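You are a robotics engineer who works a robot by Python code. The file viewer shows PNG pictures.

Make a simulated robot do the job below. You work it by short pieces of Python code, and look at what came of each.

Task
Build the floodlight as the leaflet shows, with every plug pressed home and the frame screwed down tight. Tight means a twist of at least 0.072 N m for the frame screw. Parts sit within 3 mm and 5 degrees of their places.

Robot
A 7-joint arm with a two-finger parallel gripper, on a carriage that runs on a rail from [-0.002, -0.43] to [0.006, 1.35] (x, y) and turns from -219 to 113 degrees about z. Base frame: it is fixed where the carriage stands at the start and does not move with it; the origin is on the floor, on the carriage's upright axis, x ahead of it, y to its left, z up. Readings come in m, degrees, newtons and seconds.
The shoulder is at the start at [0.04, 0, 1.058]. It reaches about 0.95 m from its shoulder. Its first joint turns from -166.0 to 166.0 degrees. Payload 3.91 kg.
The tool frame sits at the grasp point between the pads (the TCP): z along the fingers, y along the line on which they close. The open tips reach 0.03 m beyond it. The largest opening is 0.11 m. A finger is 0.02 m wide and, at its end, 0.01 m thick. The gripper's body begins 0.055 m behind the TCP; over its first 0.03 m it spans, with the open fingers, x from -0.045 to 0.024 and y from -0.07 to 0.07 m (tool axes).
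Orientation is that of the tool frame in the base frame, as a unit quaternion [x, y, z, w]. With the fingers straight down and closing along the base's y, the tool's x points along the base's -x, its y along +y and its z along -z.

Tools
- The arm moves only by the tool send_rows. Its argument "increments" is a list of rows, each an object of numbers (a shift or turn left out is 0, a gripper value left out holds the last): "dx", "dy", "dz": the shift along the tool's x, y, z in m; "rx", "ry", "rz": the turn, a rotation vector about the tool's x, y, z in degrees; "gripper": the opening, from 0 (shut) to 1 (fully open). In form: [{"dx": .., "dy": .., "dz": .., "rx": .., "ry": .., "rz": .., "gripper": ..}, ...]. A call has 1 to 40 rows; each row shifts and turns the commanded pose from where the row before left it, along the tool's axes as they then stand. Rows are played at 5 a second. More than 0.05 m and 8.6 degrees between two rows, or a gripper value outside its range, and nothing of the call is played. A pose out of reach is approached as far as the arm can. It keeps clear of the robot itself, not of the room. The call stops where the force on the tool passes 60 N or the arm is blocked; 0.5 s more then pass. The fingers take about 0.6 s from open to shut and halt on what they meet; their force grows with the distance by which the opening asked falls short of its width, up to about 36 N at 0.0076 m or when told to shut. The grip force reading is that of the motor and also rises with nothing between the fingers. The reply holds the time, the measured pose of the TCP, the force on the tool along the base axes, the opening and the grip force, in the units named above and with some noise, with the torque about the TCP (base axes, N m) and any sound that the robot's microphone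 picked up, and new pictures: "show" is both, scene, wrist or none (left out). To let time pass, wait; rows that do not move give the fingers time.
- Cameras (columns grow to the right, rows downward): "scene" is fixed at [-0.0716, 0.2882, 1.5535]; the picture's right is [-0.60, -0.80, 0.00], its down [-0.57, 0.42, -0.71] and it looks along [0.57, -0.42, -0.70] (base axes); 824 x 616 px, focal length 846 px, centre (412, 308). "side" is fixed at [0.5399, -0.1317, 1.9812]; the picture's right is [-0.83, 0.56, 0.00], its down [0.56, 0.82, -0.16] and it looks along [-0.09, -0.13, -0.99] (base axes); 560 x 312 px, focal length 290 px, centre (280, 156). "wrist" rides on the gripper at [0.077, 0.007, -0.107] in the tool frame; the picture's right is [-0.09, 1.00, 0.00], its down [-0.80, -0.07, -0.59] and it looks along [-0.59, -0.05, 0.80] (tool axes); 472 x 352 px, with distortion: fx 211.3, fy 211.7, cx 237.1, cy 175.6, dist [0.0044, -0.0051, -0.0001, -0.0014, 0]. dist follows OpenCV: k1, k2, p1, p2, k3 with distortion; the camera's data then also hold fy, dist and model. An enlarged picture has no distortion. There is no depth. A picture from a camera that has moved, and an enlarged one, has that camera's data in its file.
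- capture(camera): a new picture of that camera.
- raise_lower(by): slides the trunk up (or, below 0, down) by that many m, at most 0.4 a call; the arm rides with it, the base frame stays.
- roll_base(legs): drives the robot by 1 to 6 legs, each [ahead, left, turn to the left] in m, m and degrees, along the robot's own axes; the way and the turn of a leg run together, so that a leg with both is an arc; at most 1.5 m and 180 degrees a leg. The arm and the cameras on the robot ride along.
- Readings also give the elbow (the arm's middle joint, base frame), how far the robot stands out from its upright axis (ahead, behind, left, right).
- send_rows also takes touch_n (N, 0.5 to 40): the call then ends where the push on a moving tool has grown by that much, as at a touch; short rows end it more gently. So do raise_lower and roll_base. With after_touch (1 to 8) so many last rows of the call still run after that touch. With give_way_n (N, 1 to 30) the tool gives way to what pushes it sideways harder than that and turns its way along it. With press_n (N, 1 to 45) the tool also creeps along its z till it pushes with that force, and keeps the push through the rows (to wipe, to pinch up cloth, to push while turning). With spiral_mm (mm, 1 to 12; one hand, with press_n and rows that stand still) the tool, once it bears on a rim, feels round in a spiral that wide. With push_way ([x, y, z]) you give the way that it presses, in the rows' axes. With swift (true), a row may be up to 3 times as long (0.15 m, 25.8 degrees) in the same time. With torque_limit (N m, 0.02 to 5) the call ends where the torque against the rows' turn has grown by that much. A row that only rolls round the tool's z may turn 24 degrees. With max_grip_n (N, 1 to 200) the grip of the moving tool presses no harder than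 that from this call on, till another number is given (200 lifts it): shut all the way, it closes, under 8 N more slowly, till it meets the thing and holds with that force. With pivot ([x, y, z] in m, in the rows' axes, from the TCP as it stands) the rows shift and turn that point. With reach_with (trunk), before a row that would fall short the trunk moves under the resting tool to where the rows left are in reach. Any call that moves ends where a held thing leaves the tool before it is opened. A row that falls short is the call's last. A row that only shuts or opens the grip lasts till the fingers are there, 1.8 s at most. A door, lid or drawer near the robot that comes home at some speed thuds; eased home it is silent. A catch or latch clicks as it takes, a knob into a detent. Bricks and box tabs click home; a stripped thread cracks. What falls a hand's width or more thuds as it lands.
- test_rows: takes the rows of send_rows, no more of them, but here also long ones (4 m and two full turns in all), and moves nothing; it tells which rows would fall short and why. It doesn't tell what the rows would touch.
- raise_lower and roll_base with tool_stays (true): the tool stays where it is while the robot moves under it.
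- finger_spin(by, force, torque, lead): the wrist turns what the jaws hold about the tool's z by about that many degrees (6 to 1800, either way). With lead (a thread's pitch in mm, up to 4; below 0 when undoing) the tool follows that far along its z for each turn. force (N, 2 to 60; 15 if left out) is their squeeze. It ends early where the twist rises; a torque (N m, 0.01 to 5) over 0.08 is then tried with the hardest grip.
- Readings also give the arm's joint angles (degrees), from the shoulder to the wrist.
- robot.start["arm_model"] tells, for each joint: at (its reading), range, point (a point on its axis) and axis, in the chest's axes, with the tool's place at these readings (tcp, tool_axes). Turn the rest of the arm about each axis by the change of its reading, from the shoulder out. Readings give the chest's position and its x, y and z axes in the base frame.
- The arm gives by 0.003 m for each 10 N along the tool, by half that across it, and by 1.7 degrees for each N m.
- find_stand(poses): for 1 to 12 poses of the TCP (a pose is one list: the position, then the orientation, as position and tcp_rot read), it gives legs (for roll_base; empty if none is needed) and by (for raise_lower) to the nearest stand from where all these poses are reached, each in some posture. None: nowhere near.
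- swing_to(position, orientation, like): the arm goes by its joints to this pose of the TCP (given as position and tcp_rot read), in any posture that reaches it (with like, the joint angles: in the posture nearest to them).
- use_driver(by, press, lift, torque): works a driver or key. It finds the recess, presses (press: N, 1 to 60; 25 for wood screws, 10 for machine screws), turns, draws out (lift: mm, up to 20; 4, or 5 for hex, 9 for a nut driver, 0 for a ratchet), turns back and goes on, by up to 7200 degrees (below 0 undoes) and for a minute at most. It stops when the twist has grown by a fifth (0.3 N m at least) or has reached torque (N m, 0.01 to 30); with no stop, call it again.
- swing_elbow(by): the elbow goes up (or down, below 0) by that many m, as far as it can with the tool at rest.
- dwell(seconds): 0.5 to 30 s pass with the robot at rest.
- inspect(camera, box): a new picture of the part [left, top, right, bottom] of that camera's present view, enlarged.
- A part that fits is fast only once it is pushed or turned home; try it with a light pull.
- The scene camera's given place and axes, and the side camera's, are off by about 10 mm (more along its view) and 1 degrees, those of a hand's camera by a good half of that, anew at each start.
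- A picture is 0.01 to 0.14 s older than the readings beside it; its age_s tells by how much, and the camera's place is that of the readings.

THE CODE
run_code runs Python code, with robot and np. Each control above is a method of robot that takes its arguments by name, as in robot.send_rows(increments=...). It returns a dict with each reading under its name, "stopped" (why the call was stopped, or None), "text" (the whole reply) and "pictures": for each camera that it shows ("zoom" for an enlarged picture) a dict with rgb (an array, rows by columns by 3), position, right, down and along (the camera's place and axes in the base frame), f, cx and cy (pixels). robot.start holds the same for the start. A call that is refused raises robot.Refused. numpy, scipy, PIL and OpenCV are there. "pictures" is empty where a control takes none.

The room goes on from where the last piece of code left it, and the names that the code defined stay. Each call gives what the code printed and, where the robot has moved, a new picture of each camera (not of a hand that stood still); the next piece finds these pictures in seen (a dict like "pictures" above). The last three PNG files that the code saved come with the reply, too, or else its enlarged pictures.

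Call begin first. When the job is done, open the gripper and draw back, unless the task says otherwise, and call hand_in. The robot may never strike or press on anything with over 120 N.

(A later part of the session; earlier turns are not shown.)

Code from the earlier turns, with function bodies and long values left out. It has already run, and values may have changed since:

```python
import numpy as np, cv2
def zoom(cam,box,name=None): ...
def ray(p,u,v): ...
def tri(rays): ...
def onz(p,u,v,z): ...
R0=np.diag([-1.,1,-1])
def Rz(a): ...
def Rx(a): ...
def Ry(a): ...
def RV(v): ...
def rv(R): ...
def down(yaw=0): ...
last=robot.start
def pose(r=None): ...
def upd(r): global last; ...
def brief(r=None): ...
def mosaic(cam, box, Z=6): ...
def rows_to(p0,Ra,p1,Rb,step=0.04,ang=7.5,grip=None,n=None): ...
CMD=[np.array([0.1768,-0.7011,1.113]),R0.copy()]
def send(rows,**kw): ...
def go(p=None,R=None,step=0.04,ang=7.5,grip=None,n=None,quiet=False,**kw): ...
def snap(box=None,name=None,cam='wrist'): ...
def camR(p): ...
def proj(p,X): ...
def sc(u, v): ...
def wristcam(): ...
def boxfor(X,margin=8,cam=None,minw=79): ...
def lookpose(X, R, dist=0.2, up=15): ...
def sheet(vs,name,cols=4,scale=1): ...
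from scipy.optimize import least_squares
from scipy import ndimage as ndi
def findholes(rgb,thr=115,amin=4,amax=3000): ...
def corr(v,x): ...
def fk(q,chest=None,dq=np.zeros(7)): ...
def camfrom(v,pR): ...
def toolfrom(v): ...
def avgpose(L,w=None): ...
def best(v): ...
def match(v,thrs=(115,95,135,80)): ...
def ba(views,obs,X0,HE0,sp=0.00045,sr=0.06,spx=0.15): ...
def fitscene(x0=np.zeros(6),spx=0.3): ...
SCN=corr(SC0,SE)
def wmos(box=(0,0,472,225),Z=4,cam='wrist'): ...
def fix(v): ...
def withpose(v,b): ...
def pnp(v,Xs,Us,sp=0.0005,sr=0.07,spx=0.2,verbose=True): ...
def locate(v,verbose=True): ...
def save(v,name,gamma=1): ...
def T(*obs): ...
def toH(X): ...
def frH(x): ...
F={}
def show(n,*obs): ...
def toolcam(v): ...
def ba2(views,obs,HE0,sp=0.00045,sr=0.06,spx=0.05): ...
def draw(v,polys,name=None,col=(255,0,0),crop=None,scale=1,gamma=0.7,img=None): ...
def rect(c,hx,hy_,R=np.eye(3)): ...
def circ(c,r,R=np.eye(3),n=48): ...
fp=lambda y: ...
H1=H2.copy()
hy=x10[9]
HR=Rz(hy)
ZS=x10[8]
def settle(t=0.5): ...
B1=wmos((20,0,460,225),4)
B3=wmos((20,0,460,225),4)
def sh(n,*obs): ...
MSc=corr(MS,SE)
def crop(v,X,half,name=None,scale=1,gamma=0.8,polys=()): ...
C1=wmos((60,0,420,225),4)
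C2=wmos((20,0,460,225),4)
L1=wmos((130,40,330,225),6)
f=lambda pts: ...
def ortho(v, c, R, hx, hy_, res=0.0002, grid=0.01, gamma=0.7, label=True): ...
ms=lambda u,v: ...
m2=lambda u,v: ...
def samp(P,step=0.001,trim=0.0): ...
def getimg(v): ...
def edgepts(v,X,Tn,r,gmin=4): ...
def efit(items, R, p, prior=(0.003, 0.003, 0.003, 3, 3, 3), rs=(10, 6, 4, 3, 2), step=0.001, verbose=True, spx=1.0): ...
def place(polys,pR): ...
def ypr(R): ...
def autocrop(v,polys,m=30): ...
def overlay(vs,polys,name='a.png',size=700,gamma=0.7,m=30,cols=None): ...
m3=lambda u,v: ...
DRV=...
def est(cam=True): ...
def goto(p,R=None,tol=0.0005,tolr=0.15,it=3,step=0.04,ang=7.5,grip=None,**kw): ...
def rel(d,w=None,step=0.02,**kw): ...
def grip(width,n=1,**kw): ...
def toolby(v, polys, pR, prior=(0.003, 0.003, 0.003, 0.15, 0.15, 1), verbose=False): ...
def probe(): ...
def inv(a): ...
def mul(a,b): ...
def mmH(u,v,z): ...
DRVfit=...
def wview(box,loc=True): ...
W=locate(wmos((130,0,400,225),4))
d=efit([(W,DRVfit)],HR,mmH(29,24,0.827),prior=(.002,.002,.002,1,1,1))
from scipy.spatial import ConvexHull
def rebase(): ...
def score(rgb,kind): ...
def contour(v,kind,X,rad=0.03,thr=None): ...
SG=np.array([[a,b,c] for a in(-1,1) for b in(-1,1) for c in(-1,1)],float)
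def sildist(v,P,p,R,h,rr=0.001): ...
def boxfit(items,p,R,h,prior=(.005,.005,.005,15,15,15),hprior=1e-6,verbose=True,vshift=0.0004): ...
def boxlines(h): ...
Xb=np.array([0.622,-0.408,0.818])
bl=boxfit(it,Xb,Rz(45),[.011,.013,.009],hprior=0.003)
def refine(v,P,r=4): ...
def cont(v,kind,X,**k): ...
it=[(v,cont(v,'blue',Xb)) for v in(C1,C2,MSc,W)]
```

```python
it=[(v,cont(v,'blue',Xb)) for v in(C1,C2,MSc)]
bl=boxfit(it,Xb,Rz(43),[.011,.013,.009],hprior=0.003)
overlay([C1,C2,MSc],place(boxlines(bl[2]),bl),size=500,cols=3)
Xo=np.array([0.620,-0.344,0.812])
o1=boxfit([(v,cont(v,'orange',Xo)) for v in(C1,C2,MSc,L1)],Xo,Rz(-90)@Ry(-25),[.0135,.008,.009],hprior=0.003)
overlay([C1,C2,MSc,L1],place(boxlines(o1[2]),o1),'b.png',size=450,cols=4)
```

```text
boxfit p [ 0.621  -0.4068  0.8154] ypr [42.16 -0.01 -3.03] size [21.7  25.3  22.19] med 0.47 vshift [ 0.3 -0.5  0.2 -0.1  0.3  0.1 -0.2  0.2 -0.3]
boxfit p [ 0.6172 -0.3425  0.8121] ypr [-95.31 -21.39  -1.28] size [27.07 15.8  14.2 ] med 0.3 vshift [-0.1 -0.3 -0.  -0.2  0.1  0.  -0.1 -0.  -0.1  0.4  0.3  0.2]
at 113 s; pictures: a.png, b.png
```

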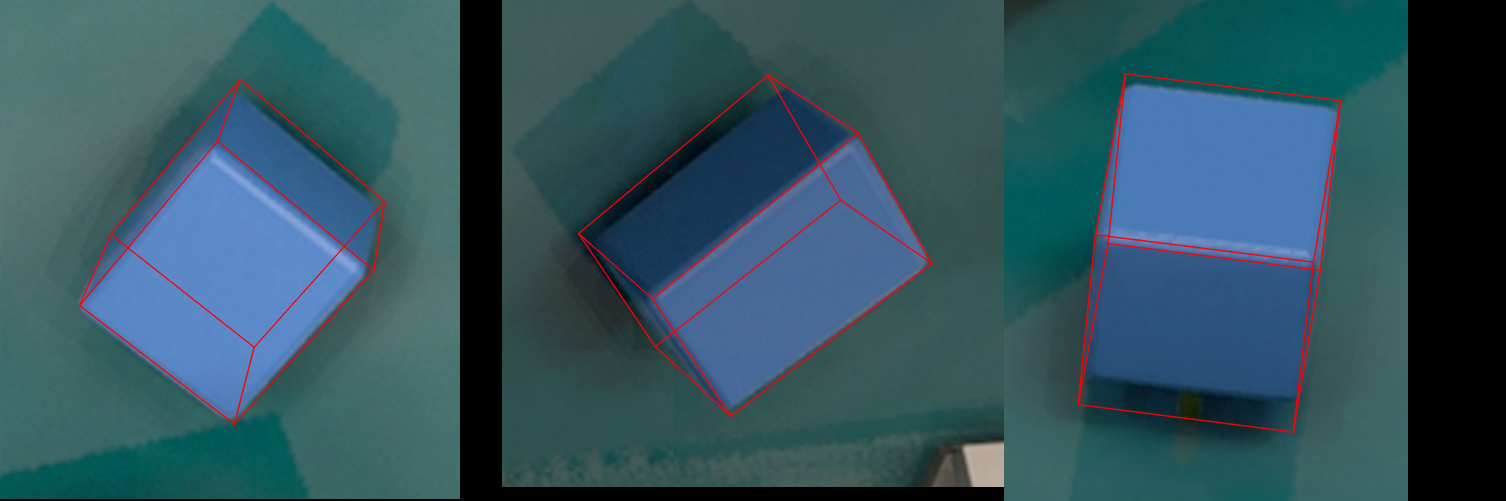

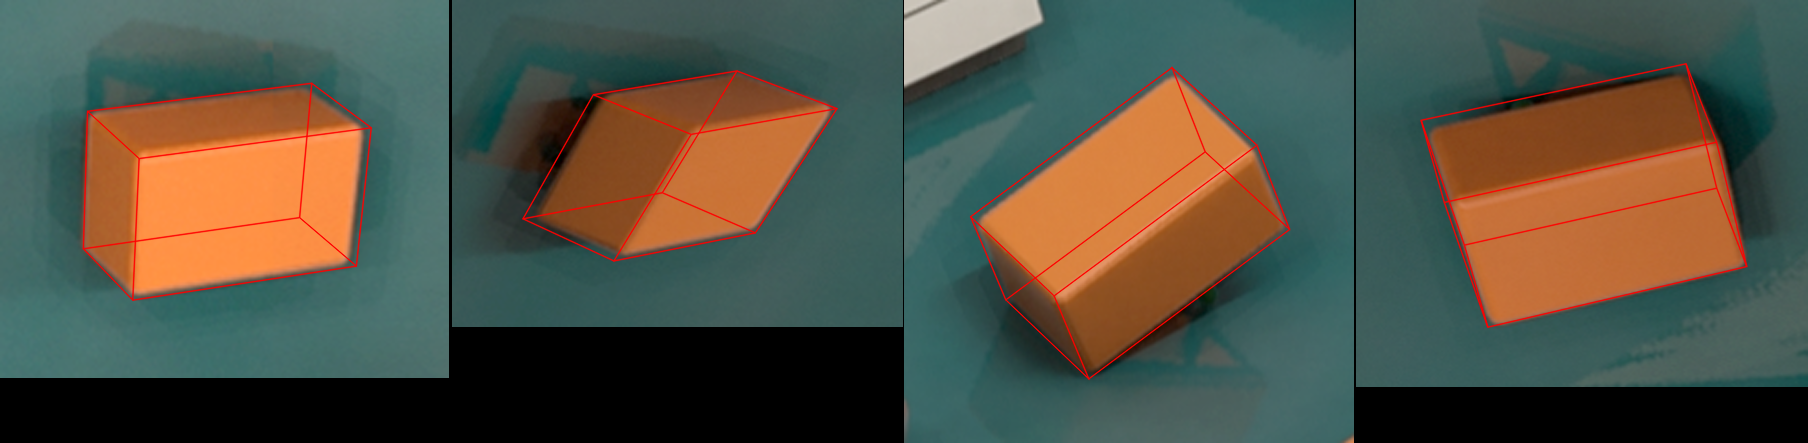

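```python
HB=np.array([.011,.013,.009]);HOr=np.array([.0135,.008,.007])
go([0.53,-0.38,0.96],down(0),grip=0.034/0.11,quiet=True)
go([0.621,-0.4068,0.93],down(-47.5),quiet=True)
goto([0.621,-0.4068,0.875],down(-47.5),step=0.015,it=1)
Xb=np.array([0.621,-0.4068,0.8165])
W=fix(snap(boxfor(Xb[None],25)))
V=fix(snap(boxfor(Xb[None],25,SCN,138),cam='scene'))
bl=boxfit([(v,cont(v,'blue',Xb)) for v in(W,C1)],Xb,Rz(42.5),HB,prior=(.003,.003,.001,.5,.5,5))
overlay([W,V],place(boxlines(bl[2]),bl),size=600,m=100)
print(mul(inv(W['tool']),bl[:2])[0])
```

```text
t 120.5 p [ 0.6208 -0.4077  0.8753] rv [ -0.24   0.   -47.65] F [0.5, -0.3, -0.2] M [-0.01, 0.03, 0.01] w 0.0342 gf 0.0 q [1.2, 47.0, -14.0, 85.9, 13.2, 48.8, 28.2] stop None {}
   its 1 err mm [ 0.2 -0.3  0.8] deg [-0.25  0.12 -0.28] cmd off [ 0.  -0.2  0.5]
boxfit p [ 0.6209 -0.4071  0.8174] ypr [42.78 -0.01  0.11] size [22. 26. 18.] med 0.2 vshift [ 0.  -0.1  0.2 -0.   0.1 -0. ]
[ 0.0003 -0.0003  0.0584]
at 120 s; pictures: scene, wrist, side, a.png
```

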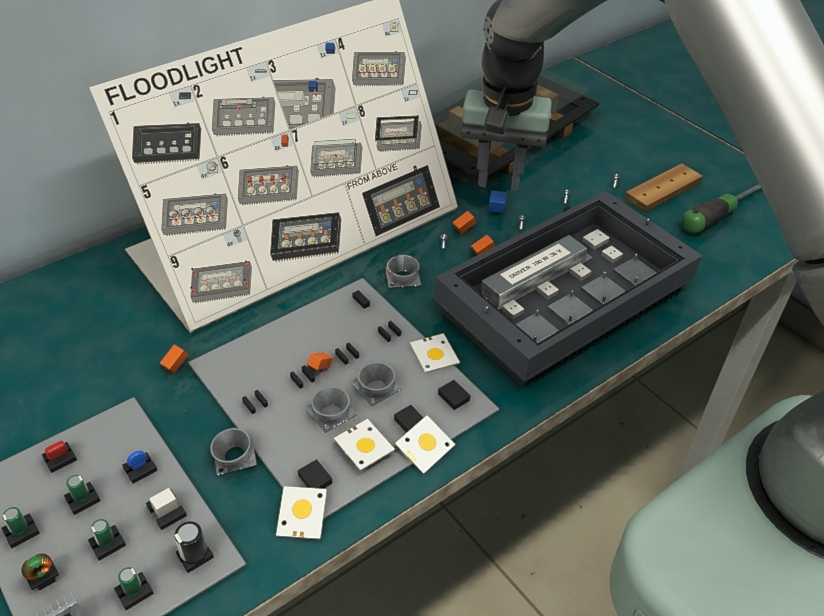

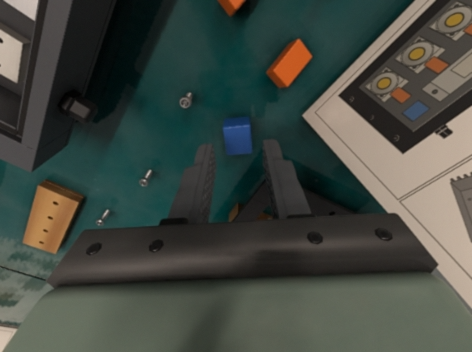

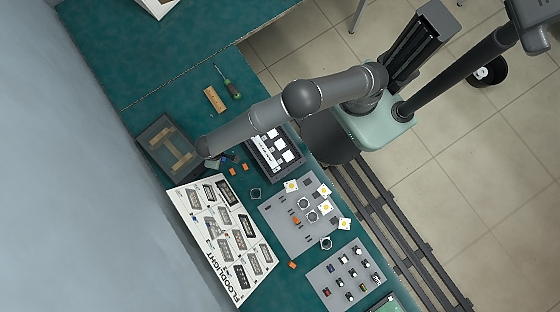

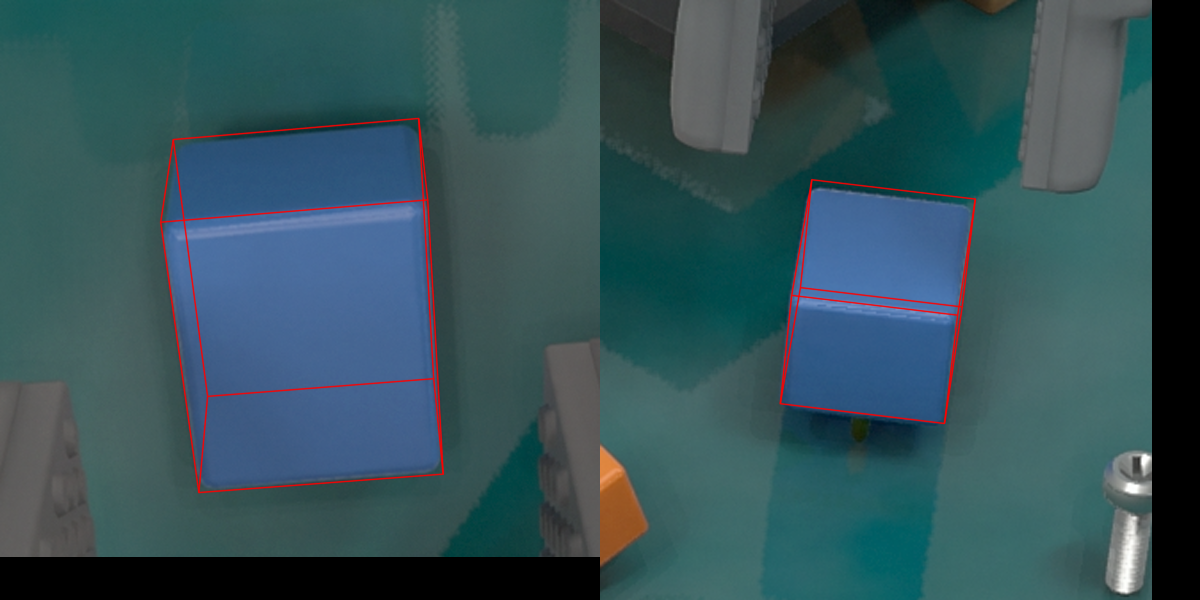

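```python
rel([0,0,-0.0345],step=0.008,touch_n=5)
assert not last['stopped']
grip(0.026);grip(0,2,max_grip_n=15);grip(0,1,max_grip_n=200)
settle();tg=est();ihb0=mul(inv(tg),bl[:2])
rel([0,0,0.02],step=0.005,quiet=True);go(np.r_[CMD[0][:2],0.94],quiet=True)
go(mmH(34,-92,0.94),down(-90+hy),quiet=True)
goto(mmH(34,-92,0.90),down(-90+hy),step=0.015,it=1)
W=locate(wmos((150,20,330,200),5))
g=mul(W['tool'],ihb0)
V=fix(snap(boxfor(np.array([g[0],mmH(34,-92,.836)]),25,SCN,138),cam='scene'))
b=boxfit([(v,cont(v,'blue',g[0])) for v in(W,V)],g[0],g[1],HB,prior=(.0005,.002,.002,2,.5,.5),vshift=0.0002)
ihb=mul(inv(W['tool']),b[:2]);print(ihb0[0],ihb[0],toH(b[0]),ypr(HR.T@b[1]))
overlay([W,V],place(boxlines(HB),b)+[H1[8:9],H1[9:]],size=700,m=100)
```

```text
t 122.2 p [ 0.6212 -0.4064  0.8398] rv [ -0.24   0.12 -47.65] F [-0.6, 0.3, -0.7] M [0.01, -0.01, 0.0] w 0.0342 gf 0.1 q [1.6, 50.4, -13.2, 85.8, 13.9, 45.5, 27.9] stop None {}
   err mm [ 0.2  0.6 -1.2] deg [-0.04  0.08  0.02]
t 122.8 p [ 0.6211 -0.4064  0.84  ] rv [ -0.24   0.12 -47.65] F [-0.8, -0.1, 0.4] M [0.02, 0.02, -0.02] w 0.0254 gf 0.0 q [1.6, 50.4, -13.2, 85.9, 13.9, 45.5, 27.8] stop None {}
t 123.6 p [ 0.6216 -0.4068  0.84  ] rv [ -0.24   0.12 -47.65] F [-0.9, 0.6, -0.4] M [-0.01, 0.0, 0.0] w 0.0212 gf 12.6 q [1.7, 50.4, -13.2, 85.7, 13.9, 45.6, 27.8] stop None {}
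t 124.1 p [ 0.6216 -0.4067  0.84  ] rv [ -0.24   0.12 -47.65] F [-0.2, -0.3, -0.2] M [0.0, -0.03, 0.01] w 0.0209 gf 34.0 q [1.7, 50.4, -13.2, 85.7, 13.9, 45.6, 27.8] stop None {}
t 130.8 p [ 0.4682 -0.4454  0.8999] rv [  0.13  -0.   -90.32] F [0.1, -0.3, 0.7] M [-0.02, -0.01, -0.03] w 0.0209 gf 34.5 q [-1.6, 30.3, -24.6, 116.2, 20.3, 37.6, 53.9] stop None {}
   its 1 err mm [ 0.  -0.1  0.2] deg [ 0.09 -0.03 -0.02] cmd off [-1.9 -1.1  0.3]
pnp n 4 dev mm [-0.19  0.15  0.2 ] deg [0.   0.01 0.  ] rms px 0.01
boxfit p [ 0.4681 -0.444   0.8769] ypr [-0.06 -0.32 -0.2 ] size [22. 26. 18.] med 0.75 vshift [ 0.3 -0.1  0.1 -0.1  0.1 -0.1]
[ 0.0008 -0.0011  0.0234] [-0.0006 -0.0001  0.0234] [ 0.034  -0.0923  0.8769] [ 0.17 -0.32 -0.2 ]
at 131 s; pictures: scene, wrist, side, a.png
```

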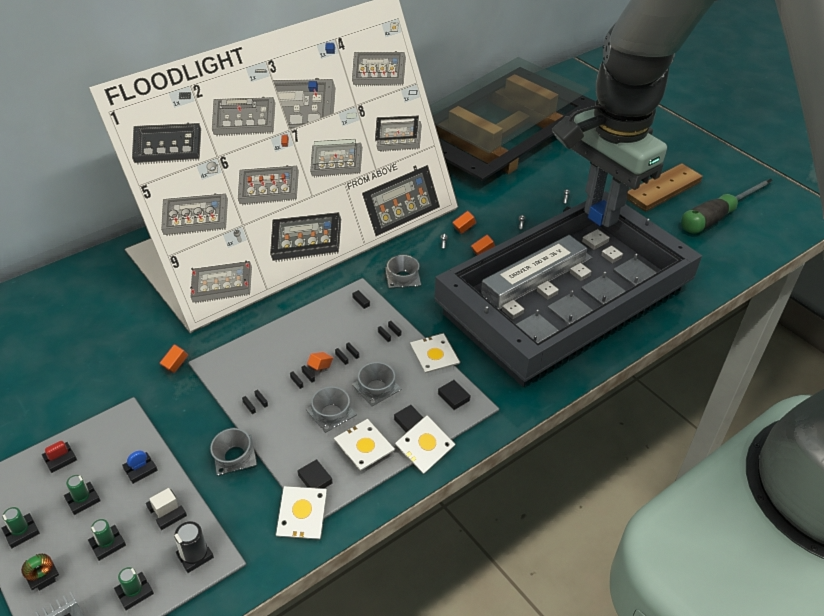

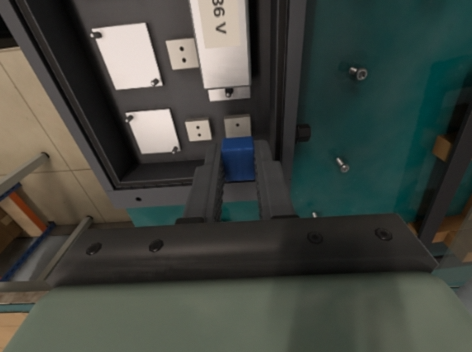

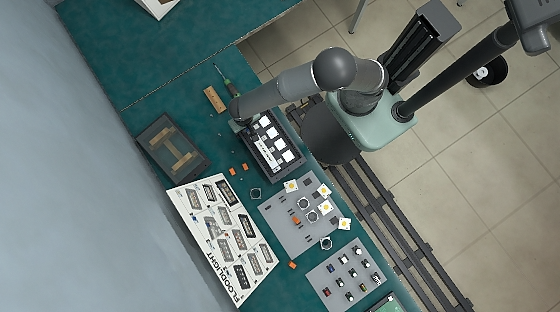

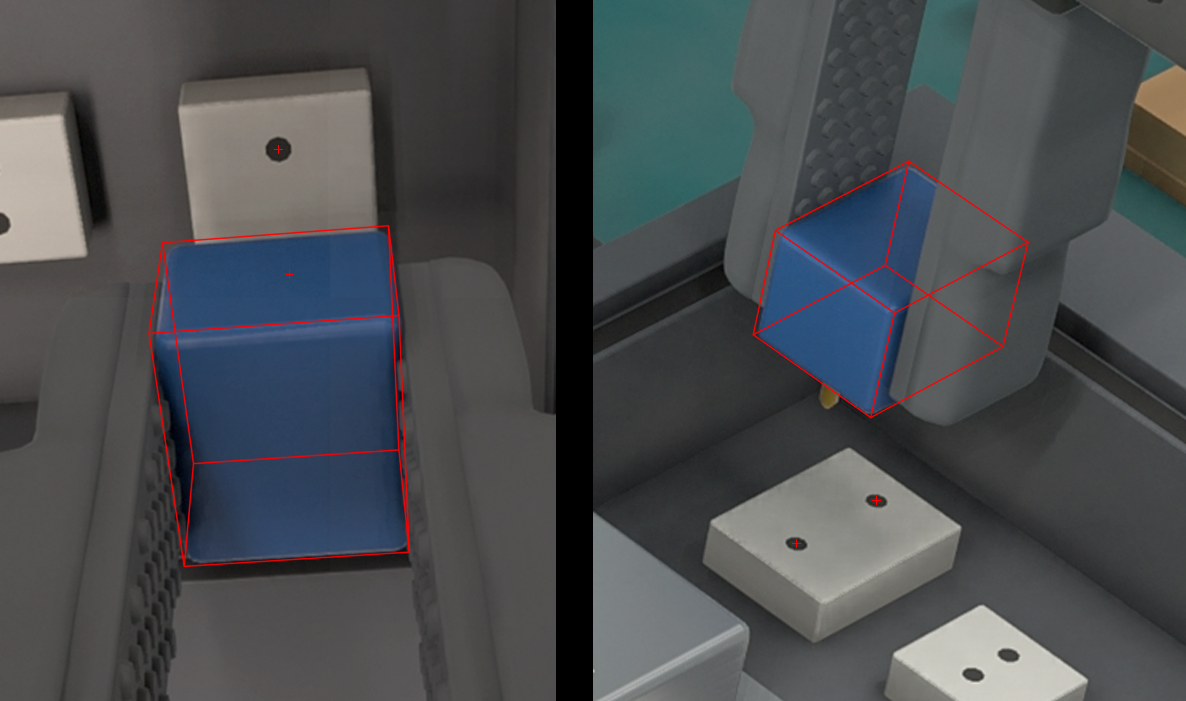

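```python
def pins(ys,x=0,z0=-0.009,L=0.008): return [np.array([[x,y,z0],[x,y,z0-L]]) for y in ys]+[circ([x,y,z0-L],0.0012,n=12) for y in ys]
rel([0,0.0003,-0.022],step=0.005,touch_n=4);settle()
def checkplug(kind,ihx,h,tgt,pn,holes):
    global W,V
    W=locate(wmos((150,20,330,200),4))
    g=mul(W['tool'],ihx)
    V=fix(snap(boxfor(np.array([g[0],tgt]),25,SCN,138),cam='scene'))
    print('plug in H',(toH(g[0])*1e3).round(2),ypr(HR.T@g[1]),'target',(toH(tgt)*1e3).round(1))
    overlay([W,V],place(boxlines(h)+pn,g)+[x[None] for x in holes],size=700,m=60)
    return g
g=checkplug('blue',ihb,HB,mmH(34,-92,.845),pins([-.008,.008]),H1[8:])
```

```text
t 132.2 p [ 0.4671 -0.4451  0.8787] rv [  0.13  -0.   -90.32] F [0.3, -0.3, -0.9] M [-0.02, 0.0, -0.05] w 0.0209 gf 34.9 q [-0.3, 32.7, -23.1, 116.6, 22.0, 34.9, 52.5] stop None {}
   err mm [ 0.9 -0.6  0.4] deg [ 0.18 -0.14 -0.19]
pnp n 4 dev mm [0.25 0.09 0.02] deg [ 0. -0.  0.] rms px 0.01
plug in H [ 33.7  -92.46 855.39] [ 0.14 -0.29 -0.18] target [ 34. -92. 845.]
at 133 s; pictures: scene, wrist, side, a.png
```

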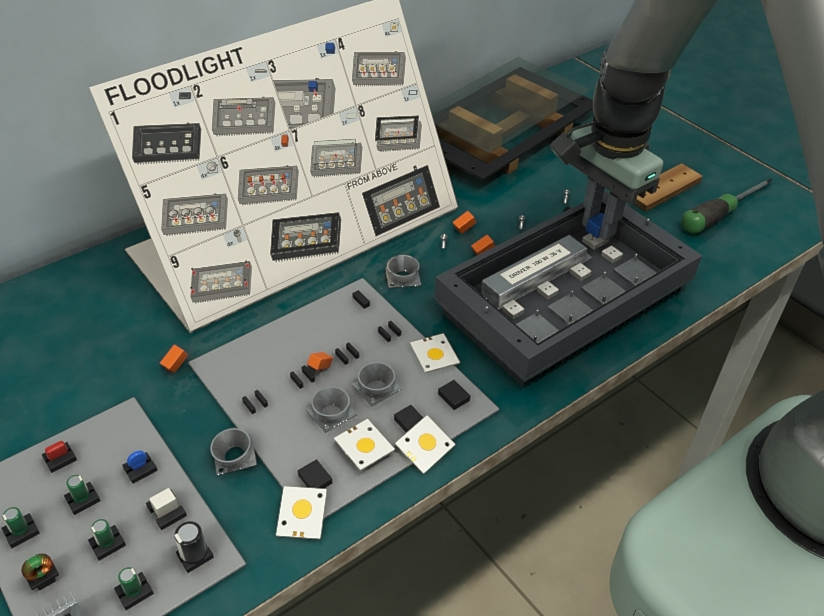

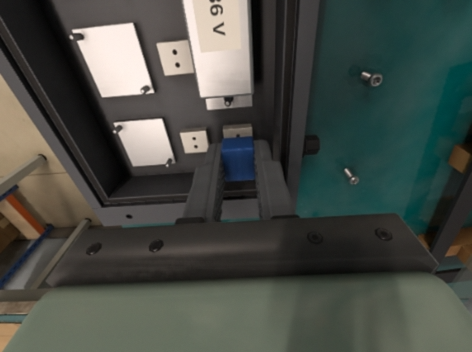

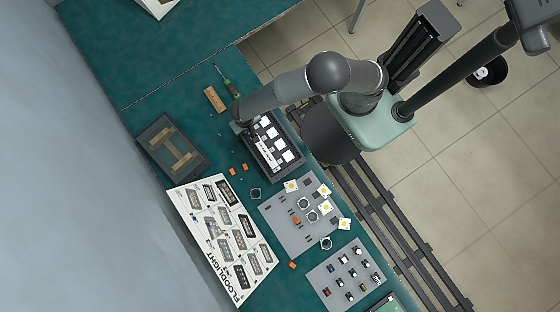

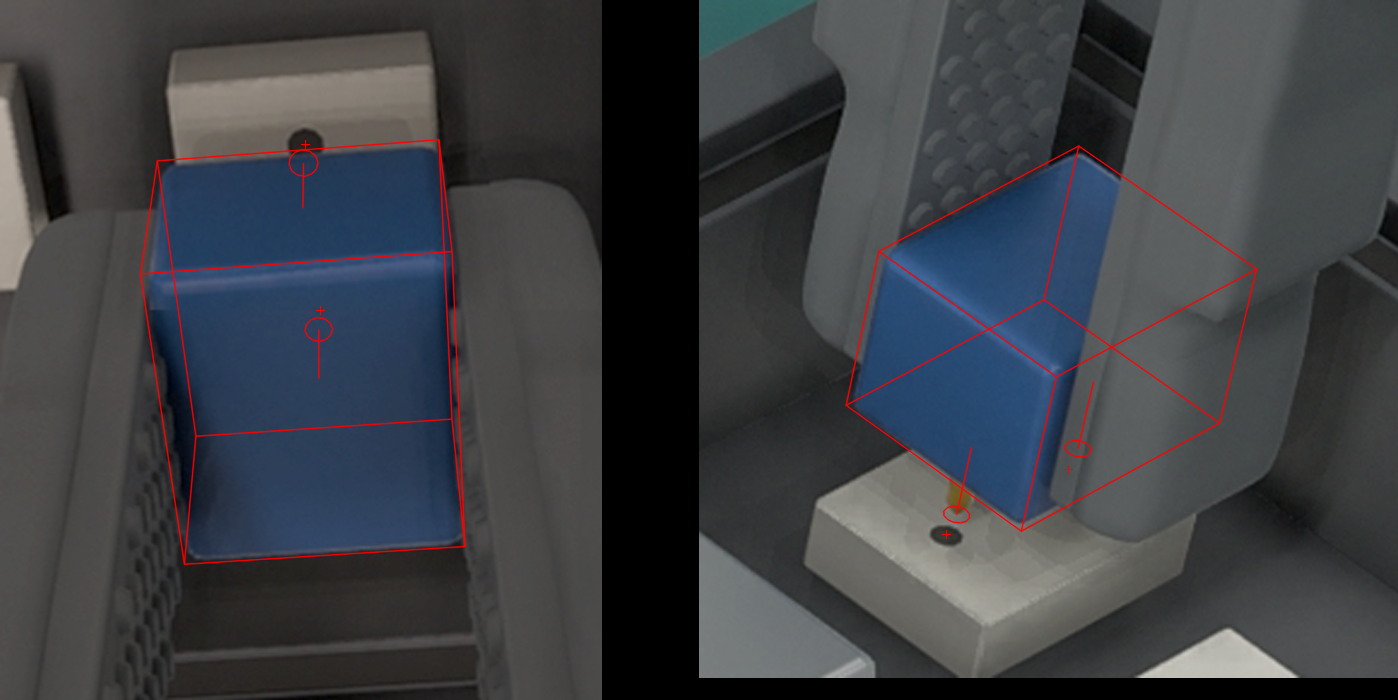

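```python
def mf(t=0.5):
    settle(t);return np.array(last['mean force'])
def extra(r=None):
    r=r or last
    known=('time','position','tcp_rot','ft_force','mean force','moment','grip_width','finger_force','joint angles','elbow','joints allow','trunk travel','robot x','stands out','chest')
    return [l for l in r['text'].split('\n') if not l.startswith(known)]
def press(d,n,fmax,flat=6,verbose=True):
    for i in range(n):
        r=rel(d,quiet=True);x=extra();f=mf();x+=extra()
        if verbose: print(i,(est(False)[0]*1e3).round(1),f.round(1),last['moment'],x or '')
        if r['stopped'] or f[2]>fmax or np.linalg.norm(f[:2])>flat: break
    return f
rel([0.0003,0.0005,-0.001],quiet=True)
press([0,0,-0.001],14,14)
g=checkplug('blue',ihb,HB,mmH(34,-92,.845),pins([-.008,.008]),H1[8:])
```

```text
0 [ 467.5 -443.2  876.3] [ 0.2 -0.7  0.4] [-0.05, 0.01, -0.02] 
1 [ 467.4 -442.7  875.5] [0.2 0.1 1.6] [0.04, -0.03, 0.0] 
2 [ 467.3 -443.   875.3] [0.  0.1 1.8] [-0.01, -0.02, 0.03] 
3 [ 467.6 -443.1  874.6] [-0.1  0.1  3.7] [0.01, 0.0, 0.01] 
4 [ 467.4 -443.   874.3] [2.3 0.7 4.6] [0.02, -0.04, 0.02] 
5 [ 467.7 -443.5  874.1] [ 0.7 -0.8  5.9] [-0.04, -0.04, 0.04] 
6 [ 467.3 -443.2  873.1] [-0.5  0.8  7.4] [-0.02, 0.0, -0.02] 
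7 [ 467.1 -442.8  872.1] [-0.6  0.9  9.3] [0.02, 0.01, -0.02] 
8 [ 467.7 -443.6  872.2] [-0.6  0.8  9.9] [0.02, 0.03, 0.01] 
9 [ 467.2 -443.   869.8] [-0.8  0.9  7.9] [0.02, 0.02, 0.01] ['heard: snap']
10 [ 467.7 -442.8  869.4] [-0.2  0.7  8.1] [0.03, 0.02, 0.03] 
11 [ 468.  -443.4  869.7] [-0.9  0.6 11.4] [0.04, 0.0, 0.02] 
12 [ 467.6 -443.3  869.7] [ 1.2 -0.5 10.6] [0.0, 0.0, -0.03] 
13 [ 467.3 -443.8  869. ] [ 0.3 -0.4 15.7] [0.08, 0.04, 0.01] 
pnp n 4 dev mm [0.21 0.66 0.24] deg [0.   0.   0.01] rms px 0.03
plug in H [ 33.8  -92.04 845.57] [ 0.12 -0.34 -0.59] target [ 34. -92. 845.]
at 146 s; pictures: scene, wrist, side, a.png
```

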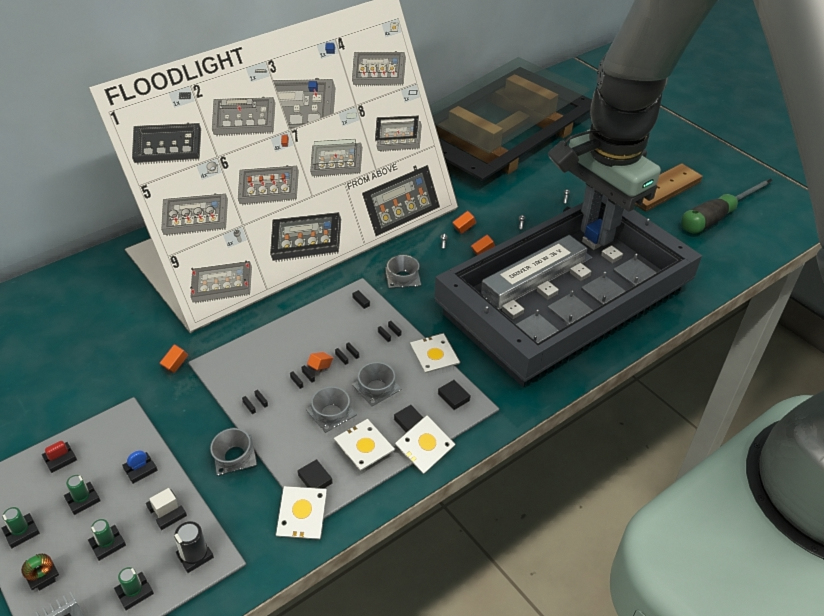

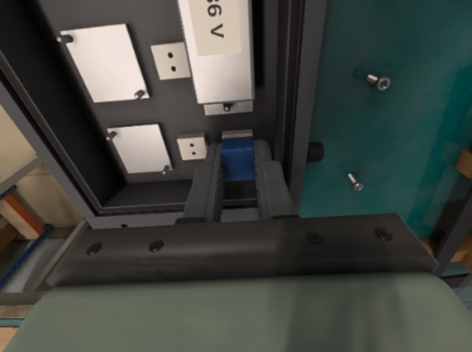

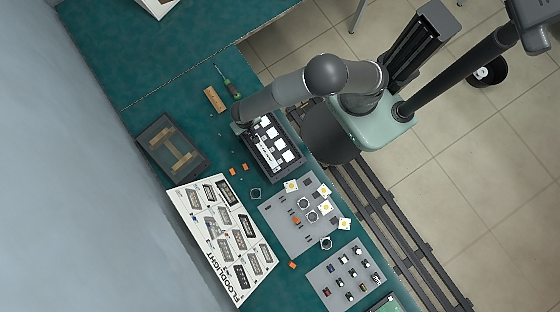

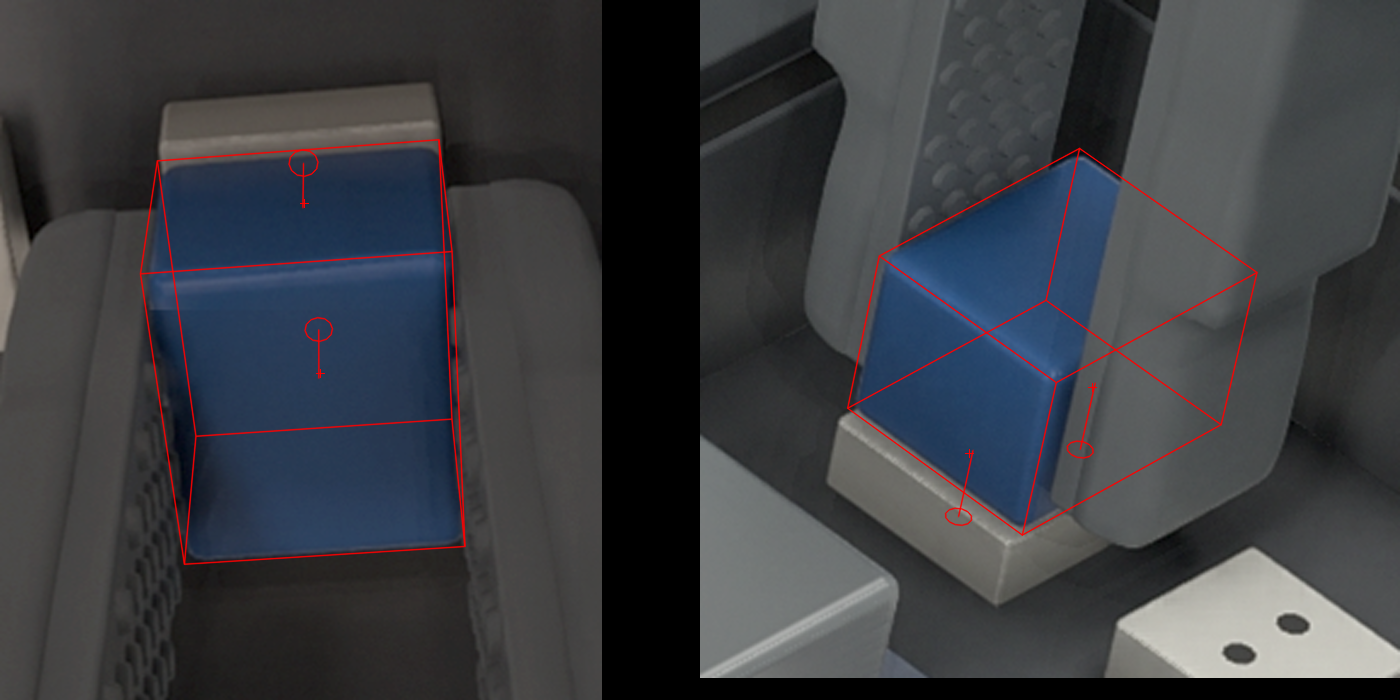

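```python
press([0,0,-0.001],3,20)
def relieve(target=0.5,n=14):
    for i in range(n):
        f=mf()
        if f[2]<target: break
        rel([0,0,max(0.0007,min(0.004,(f[2]-target)/4000))],quiet=True)
    print('relieved',f.round(1),(est(False)[0]*1e3).round(1));return f
relieve(-2.0)
rel([0,0,-0.001],quiet=True);print(mf())
grip(0.027,2);rel([0,0,0.05],step=0.01,touch_n=6);rebase()
V=fix(snap(boxfor(mmH(34,-92,.845)[None],25,SCN,138),cam='scene'))
overlay([V],place(boxlines(HB),(mmH(34,-92,ZS+.009),HR)),size=700,m=100)
```

```text
0 [ 467.4 -443.3  868.9] [ 0.2  0.1 18.4] [0.09, 0.04, 0.01] 
1 [ 467.4 -443.3  868.9] [ 0.4 -0.2 18.3] [0.06, 0.03, 0.0] 
2 [ 467.3 -443.3  868.9] [ 0.4 -0.1 20.8] [0.02, 0.06, 0.02] 
relieved [ 0.6 -0.1 -3. ] [ 468.  -443.   869.6]
[ 1.96 -1.84 -0.69]
t 155.1 p [ 0.4673 -0.4429  0.8691] rv [ -0.25  -0.13 -90.32] F [0.3, -0.5, -0.3] M [0.02, -0.02, -0.01] w 0.0269 gf 0.1 q [-0.3, 33.7, -22.7, 117.0, 22.4, 33.3, 52.4] stop None {}
t 157.6 p [ 0.468  -0.4436  0.9183] rv [ -0.25  -0.38 -90.32] F [-0.9, -0.6, -0.2] M [0.03, 0.02, 0.04] w 0.0269 gf 0.1 q [-3.1, 28.3, -26.1, 116.0, 18.6, 39.6, 55.5] stop None {}
   err mm [1.5 0.4 0. ] deg [-0.31 -0.14 -0.19]
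at 158 s; pictures: scene, wrist, side, a.png
```

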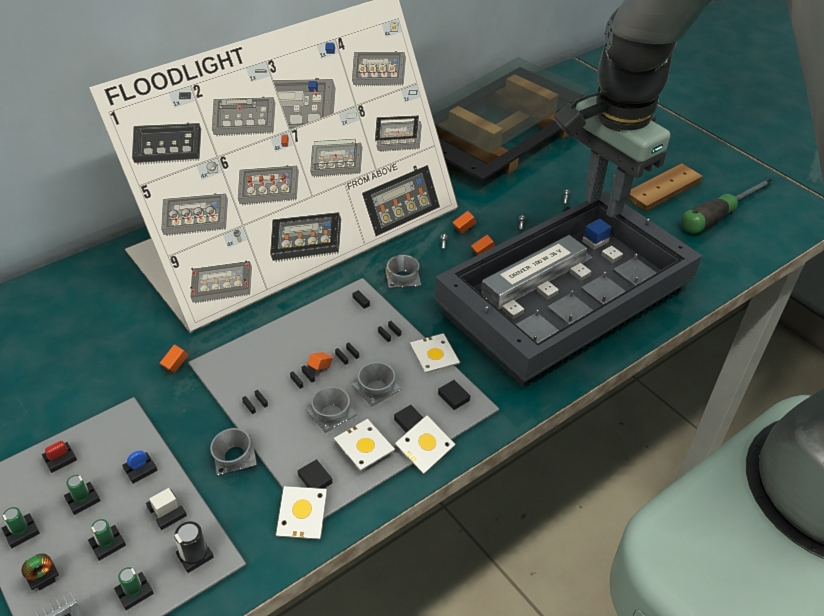

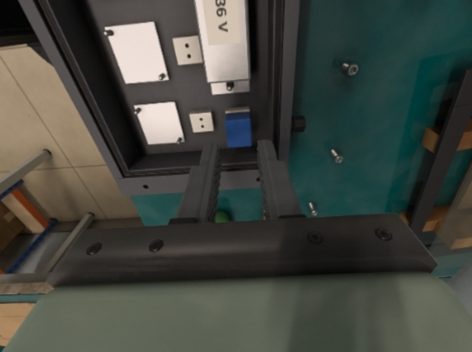

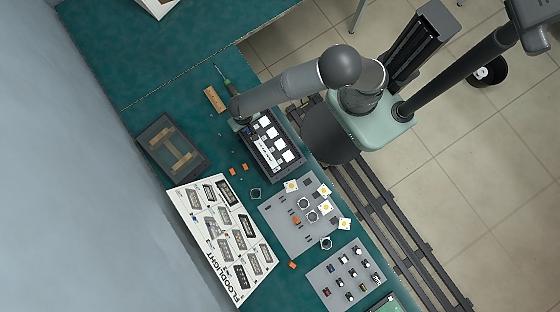

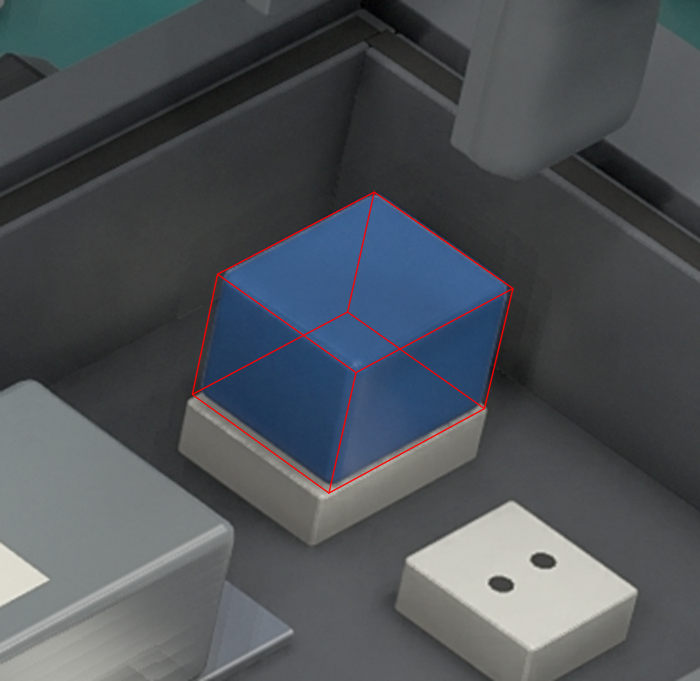

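```python
LED=[rect([0.003,0,0],0.025,0.022),circ([0,0,0.0003],0.0095),circ([.015,-.016,0],0.0027,n=20),circ([-.015,.016,0],0.0027,n=20)]
def kabsch(A,B):
    A=np.array(A,float);B=np.array(B,float);a,b=A.mean(0),B.mean(0)
    U,_,Vt=np.linalg.svd((B-b).T@(A-a));R=U@np.diag([1,1,np.linalg.det(U@Vt)])@Vt
    return b-R@a,R
k=lambda *a:np.array(a)*1e-3
LP={}
LP['c']=kabsch([k(-22,-22,0),k(-22,22,0),k(28,22,0),k(28,-22,0)],[F['c0'],F['c1'],F['c2'],F['c3']])
LP['a']=kabsch([k(-22,-22,0),k(-22,22,0),k(28,22,0),k(15,-16,0)],[F['a0'],F['a1'],F['a2'],F['ah2']])
LP['b']=kabsch([k(-22,22,0),k(-22,-22,0),k(28,-22,0),k(0,0,0)],[F['b1'],F['b2'],F['b3'],F['bd']])
LP['d']=kabsch([k(-22,22,0),k(-22,-22,0),k(28,-22,0),k(0,0,0)],[F['d1'],F['d2'],F['d3'],F['dd']])
ims=[]
for n in 'abcd':
    LP[n]=efit([(B1,LED),(B3,LED),(MSc,LED)],LP[n][1],LP[n][0],rs=(6,4,3,2))
    print(n,LP[n][0],ypr(LP[n][1]),'tilt',np.degrees(np.arccos(LP[n][1][2,2])).round(1),'corner z',place(LED[:1],LP[n])[0][:4,2])
    P=place(LED,LP[n])
    for v in (B3,MSc):
        c=autocrop(v,P,50);ims.append(draw(v,P,crop=c,scale=450/max(c[2]-c[0],c[3]-c[1])))
sheet(ims,'a.png',4)
```

```text
efit n [(248, 268), (267, 268), (250, 268)] med px 0.49 shift [ 0.22 -0.18  0.38] [ 1.31  1.53 -0.21]
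a [ 0.4502 -0.1575  0.8082] [-16.35   0.23  -0.01] tilt 0.2 corner z [0.8081 0.8083 0.8083 0.8081]
efit n [(216, 268), (257, 268), (235, 268)] med px 0.52 shift [-0.26 -0.07 -0.01] [-2.16 -0.61 -0.36]
b [ 0.3531 -0.0689  0.8118] [ 99.     2.58 -18.75] tilt 18.9 corner z [0.8035 0.8057 0.8198 0.8176]
efit n [(259, 268), (252, 268), (232, 268)] med px 0.54 shift [ 0.06 -0.12 -0.36] [-1.78  1.16 -0.18]
c [ 0.385  -0.0104  0.8181] [-0.4   0.46 -1.55] tilt 1.6 corner z [0.8173 0.8177 0.8189 0.8185]
efit n [(197, 268), (229, 268), (220, 268)] med px 0.55 shift [-0.1  -0.14  0.38] [1.61 0.68 0.03]
d [0.3629 0.0826 0.8122] [138.    16.34   2.92] tilt 16.6 corner z [0.8054 0.8195 0.8173 0.8033]
at 158 s; pictures: a.png
```

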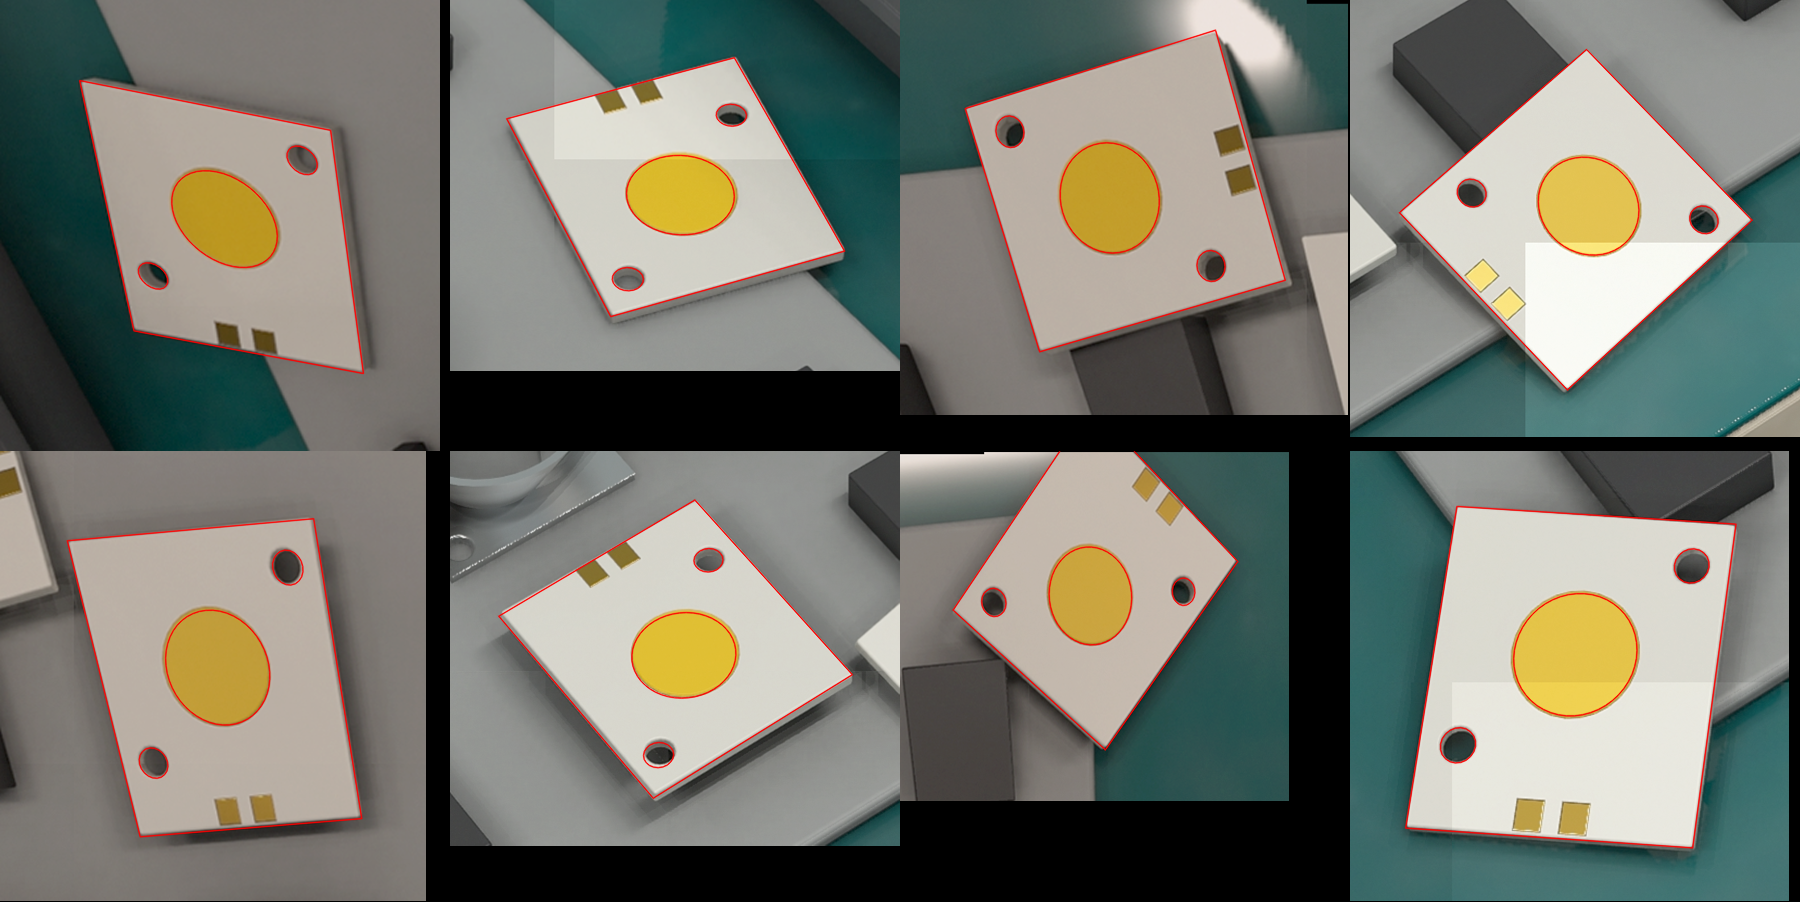

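```python
LED[1]=circ([0,0,0.0003],0.0099)
def hoverfit(part,Tg,polys,opening,h=0.03,prior=(.003,.003,.0006,.5,.5,3),fit=None,show=None):
    # Tg: tool pose in the part's frame
    global W
    t=mul(part,Tg);up=-t[1][:,2]
    go(t[0]+up*(h+0.04),t[1],grip=opening/0.11,quiet=True)
    goto(t[0]+up*h,t[1],step=0.015,it=1,tol=0.001,tolr=0.4)
    W=fix(snap(boxfor(np.vstack(place(polys,part)),8)))
    q=fit(W,part) if fit else efit([(W,polys)],part[1],part[0],prior=prior)
    overlay([W],place(show or polys,q),size=600,m=60)
    t2=mul(q,Tg);d=t2[0]-W['tool'][0];w=rv(t2[1]@W['tool'][1].T)
    print('part',q[0],ypr(q[1]),'to go (tool axes) mm',(W['tool'][1].T@d*1e3).round(1),'deg',w.round(2))
    return q,d,w
def descend(q,Tg,d,w,polys=None,touch=4,short=0.0):
    up=-CMD[1][:,2];a=d@up
    rel(d-a*up,w,quiet=True)
    rel((a+short)*up,step=0.006,touch_n=touch);settle();print(last['mean force'])
    e=est();print('left (tool axes) mm',(e[1].T@(mul(q,Tg)[0]-e[0])*1e3).round(1))
def ledTg(depth,gx=0.0): return (np.array([gx,0,0.03-depth]),R0)
go([0.45,-0.40,0.96],down(-45),quiet=True);go([0.40,-0.15,0.96],down(0),quiet=True)
Tg=ledTg(0.0045,0.001)
LP['c']=(LP['c'][0],Rz(-0.4))
q,d,w=hoverfit(LP['c'],Tg,LED,0.051)
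```

```text
t 165.6 p [ 0.3862 -0.0116  0.8735] rv [-0.11 -0.23 -0.46] F [-1.0, 0.2, 0.3] M [0.01, -0.02, 0.02] w 0.0509 gf 0.1 q [-38.3, 31.0, 1.9, 117.1, -2.4, 31.9, 42.5] stop None {}
   its 1 err mm [-0.5 -0.3 -0. ] deg [-0.17 -0.21 -0.11] cmd off [ 0.7  0.1 -2.3]
efit n [(267, 268)] med px 0.23 shift [ 0.17 -0.42 -0.54] [-0.02  0.15  0.17]
part [ 0.3851 -0.0108  0.8176] [-0.23  0.15 -0.02] to go (tool axes) mm [-0.4 -0.2 30.6] deg [0.15 0.38 0.31]
at 166 s; pictures: scene, wrist, side, a.png
```

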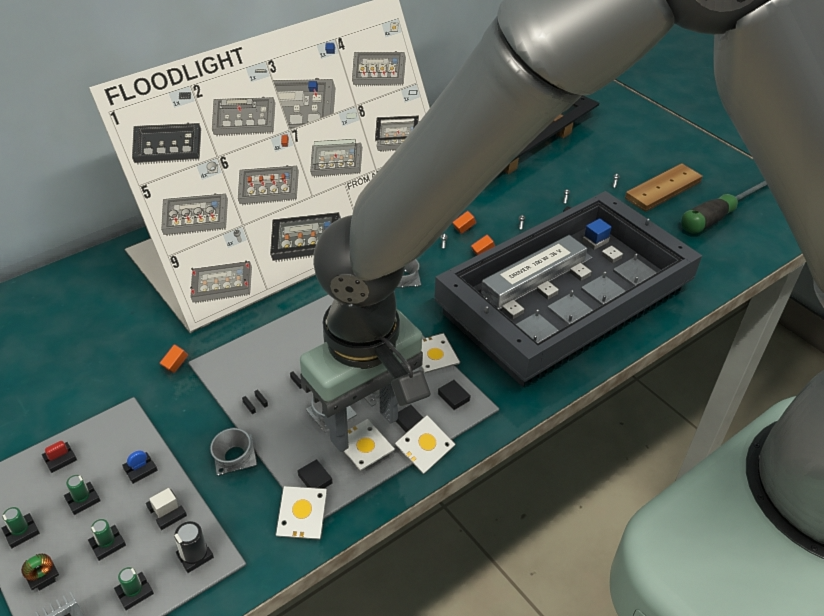

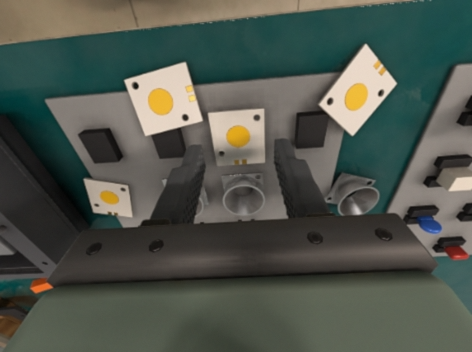

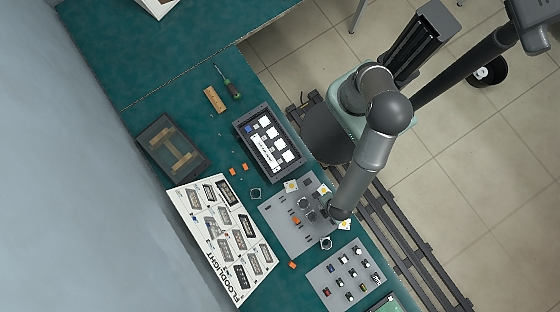

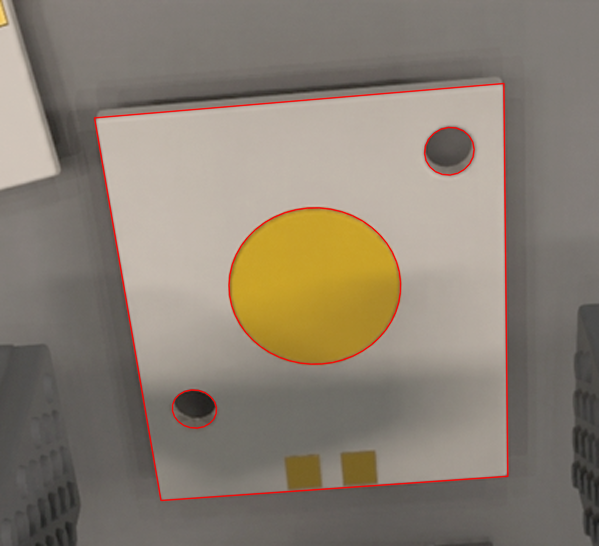

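```python
descend(q,Tg,d,w)
assert not last['stopped']
grip(0,2,max_grip_n=20)
rel([0,0,0.015],step=0.004)
LEDin=[np.array([[-.022,-.022,0],[-.022,.022,0]]),np.array([[-.022,.022,0],[0.0,.022,0]]),np.array([[-.022,-.022,0],[0.0,-.022,0]]),np.array([[.028,-.019,0],[.028,.019,0]])]+LED[1:]
def inhand(ih0,polys,show,prior=(.003,.001,.002,3,3,1),box=(170,90,310,195)):
    global W
    W=fix(snap(list(box)));g=mul(W['tool'],ih0)
    q=efit([(W,polys)],g[1],g[0],prior=prior,rs=(14,10,6,4,3,2));ih=mul(inv(W['tool']),q)
    print('in hand',(ih[0]*1e3).round(2),'turned from plan',rv(ih0[1].T@ih[1]).round(2))
    overlay([W],place(show,q),size=700,m=60);return ih
ih=inhand(inv(Tg),LEDin,LED)
```

```text
t 167.7 p [ 0.3858 -0.0107  0.843 ] rv [0.23 0.11 0.  ] F [0.1, 0.5, -0.6] M [-0.02, 0.0, -0.01] w 0.0509 gf 0.0 q [-37.7, 35.0, 2.2, 117.0, -2.3, 28.1, 41.6] stop None {}
   err mm [-1.5 -0.1  2.3] deg [ 0.2  -0.08  0.4 ]
[0.19, 0.02, 0.06]
left (tool axes) mm [-0.3 -0.6 -0.2]
t 169.1 p [ 0.3858 -0.0107  0.843 ] rv [0.11 0.11 0.  ] F [-0.9, 0.7, 0.6] M [0.01, -0.02, -0.01] w 0.043 gf 17.5 q [-37.8, 35.0, 2.2, 117.0, -2.3, 28.1, 41.6] stop None {}
t 170.3 p [ 0.3865 -0.0118  0.8572] rv [0.23 0.11 0.  ] F [1.3, 0.5, -0.6] M [-0.01, 0.0, 0.0] w 0.043 gf 17.6 q [-37.6, 33.2, 2.4, 116.9, -2.1, 29.9, 41.4] stop None {}
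   err mm [-0.8 -1.2  1.5] deg [ 0.2  -0.08  0.4 ]
efit n [(185, 206)] med px 0.35 shift [-0.6   0.04  0.19] [ 0.19 -1.83 -0.23]
in hand [ 1.6   0.04 25.31] turned from plan [ 0.19 -1.83 -0.23]
at 170 s; pictures: scene, wrist, side, a.png
```

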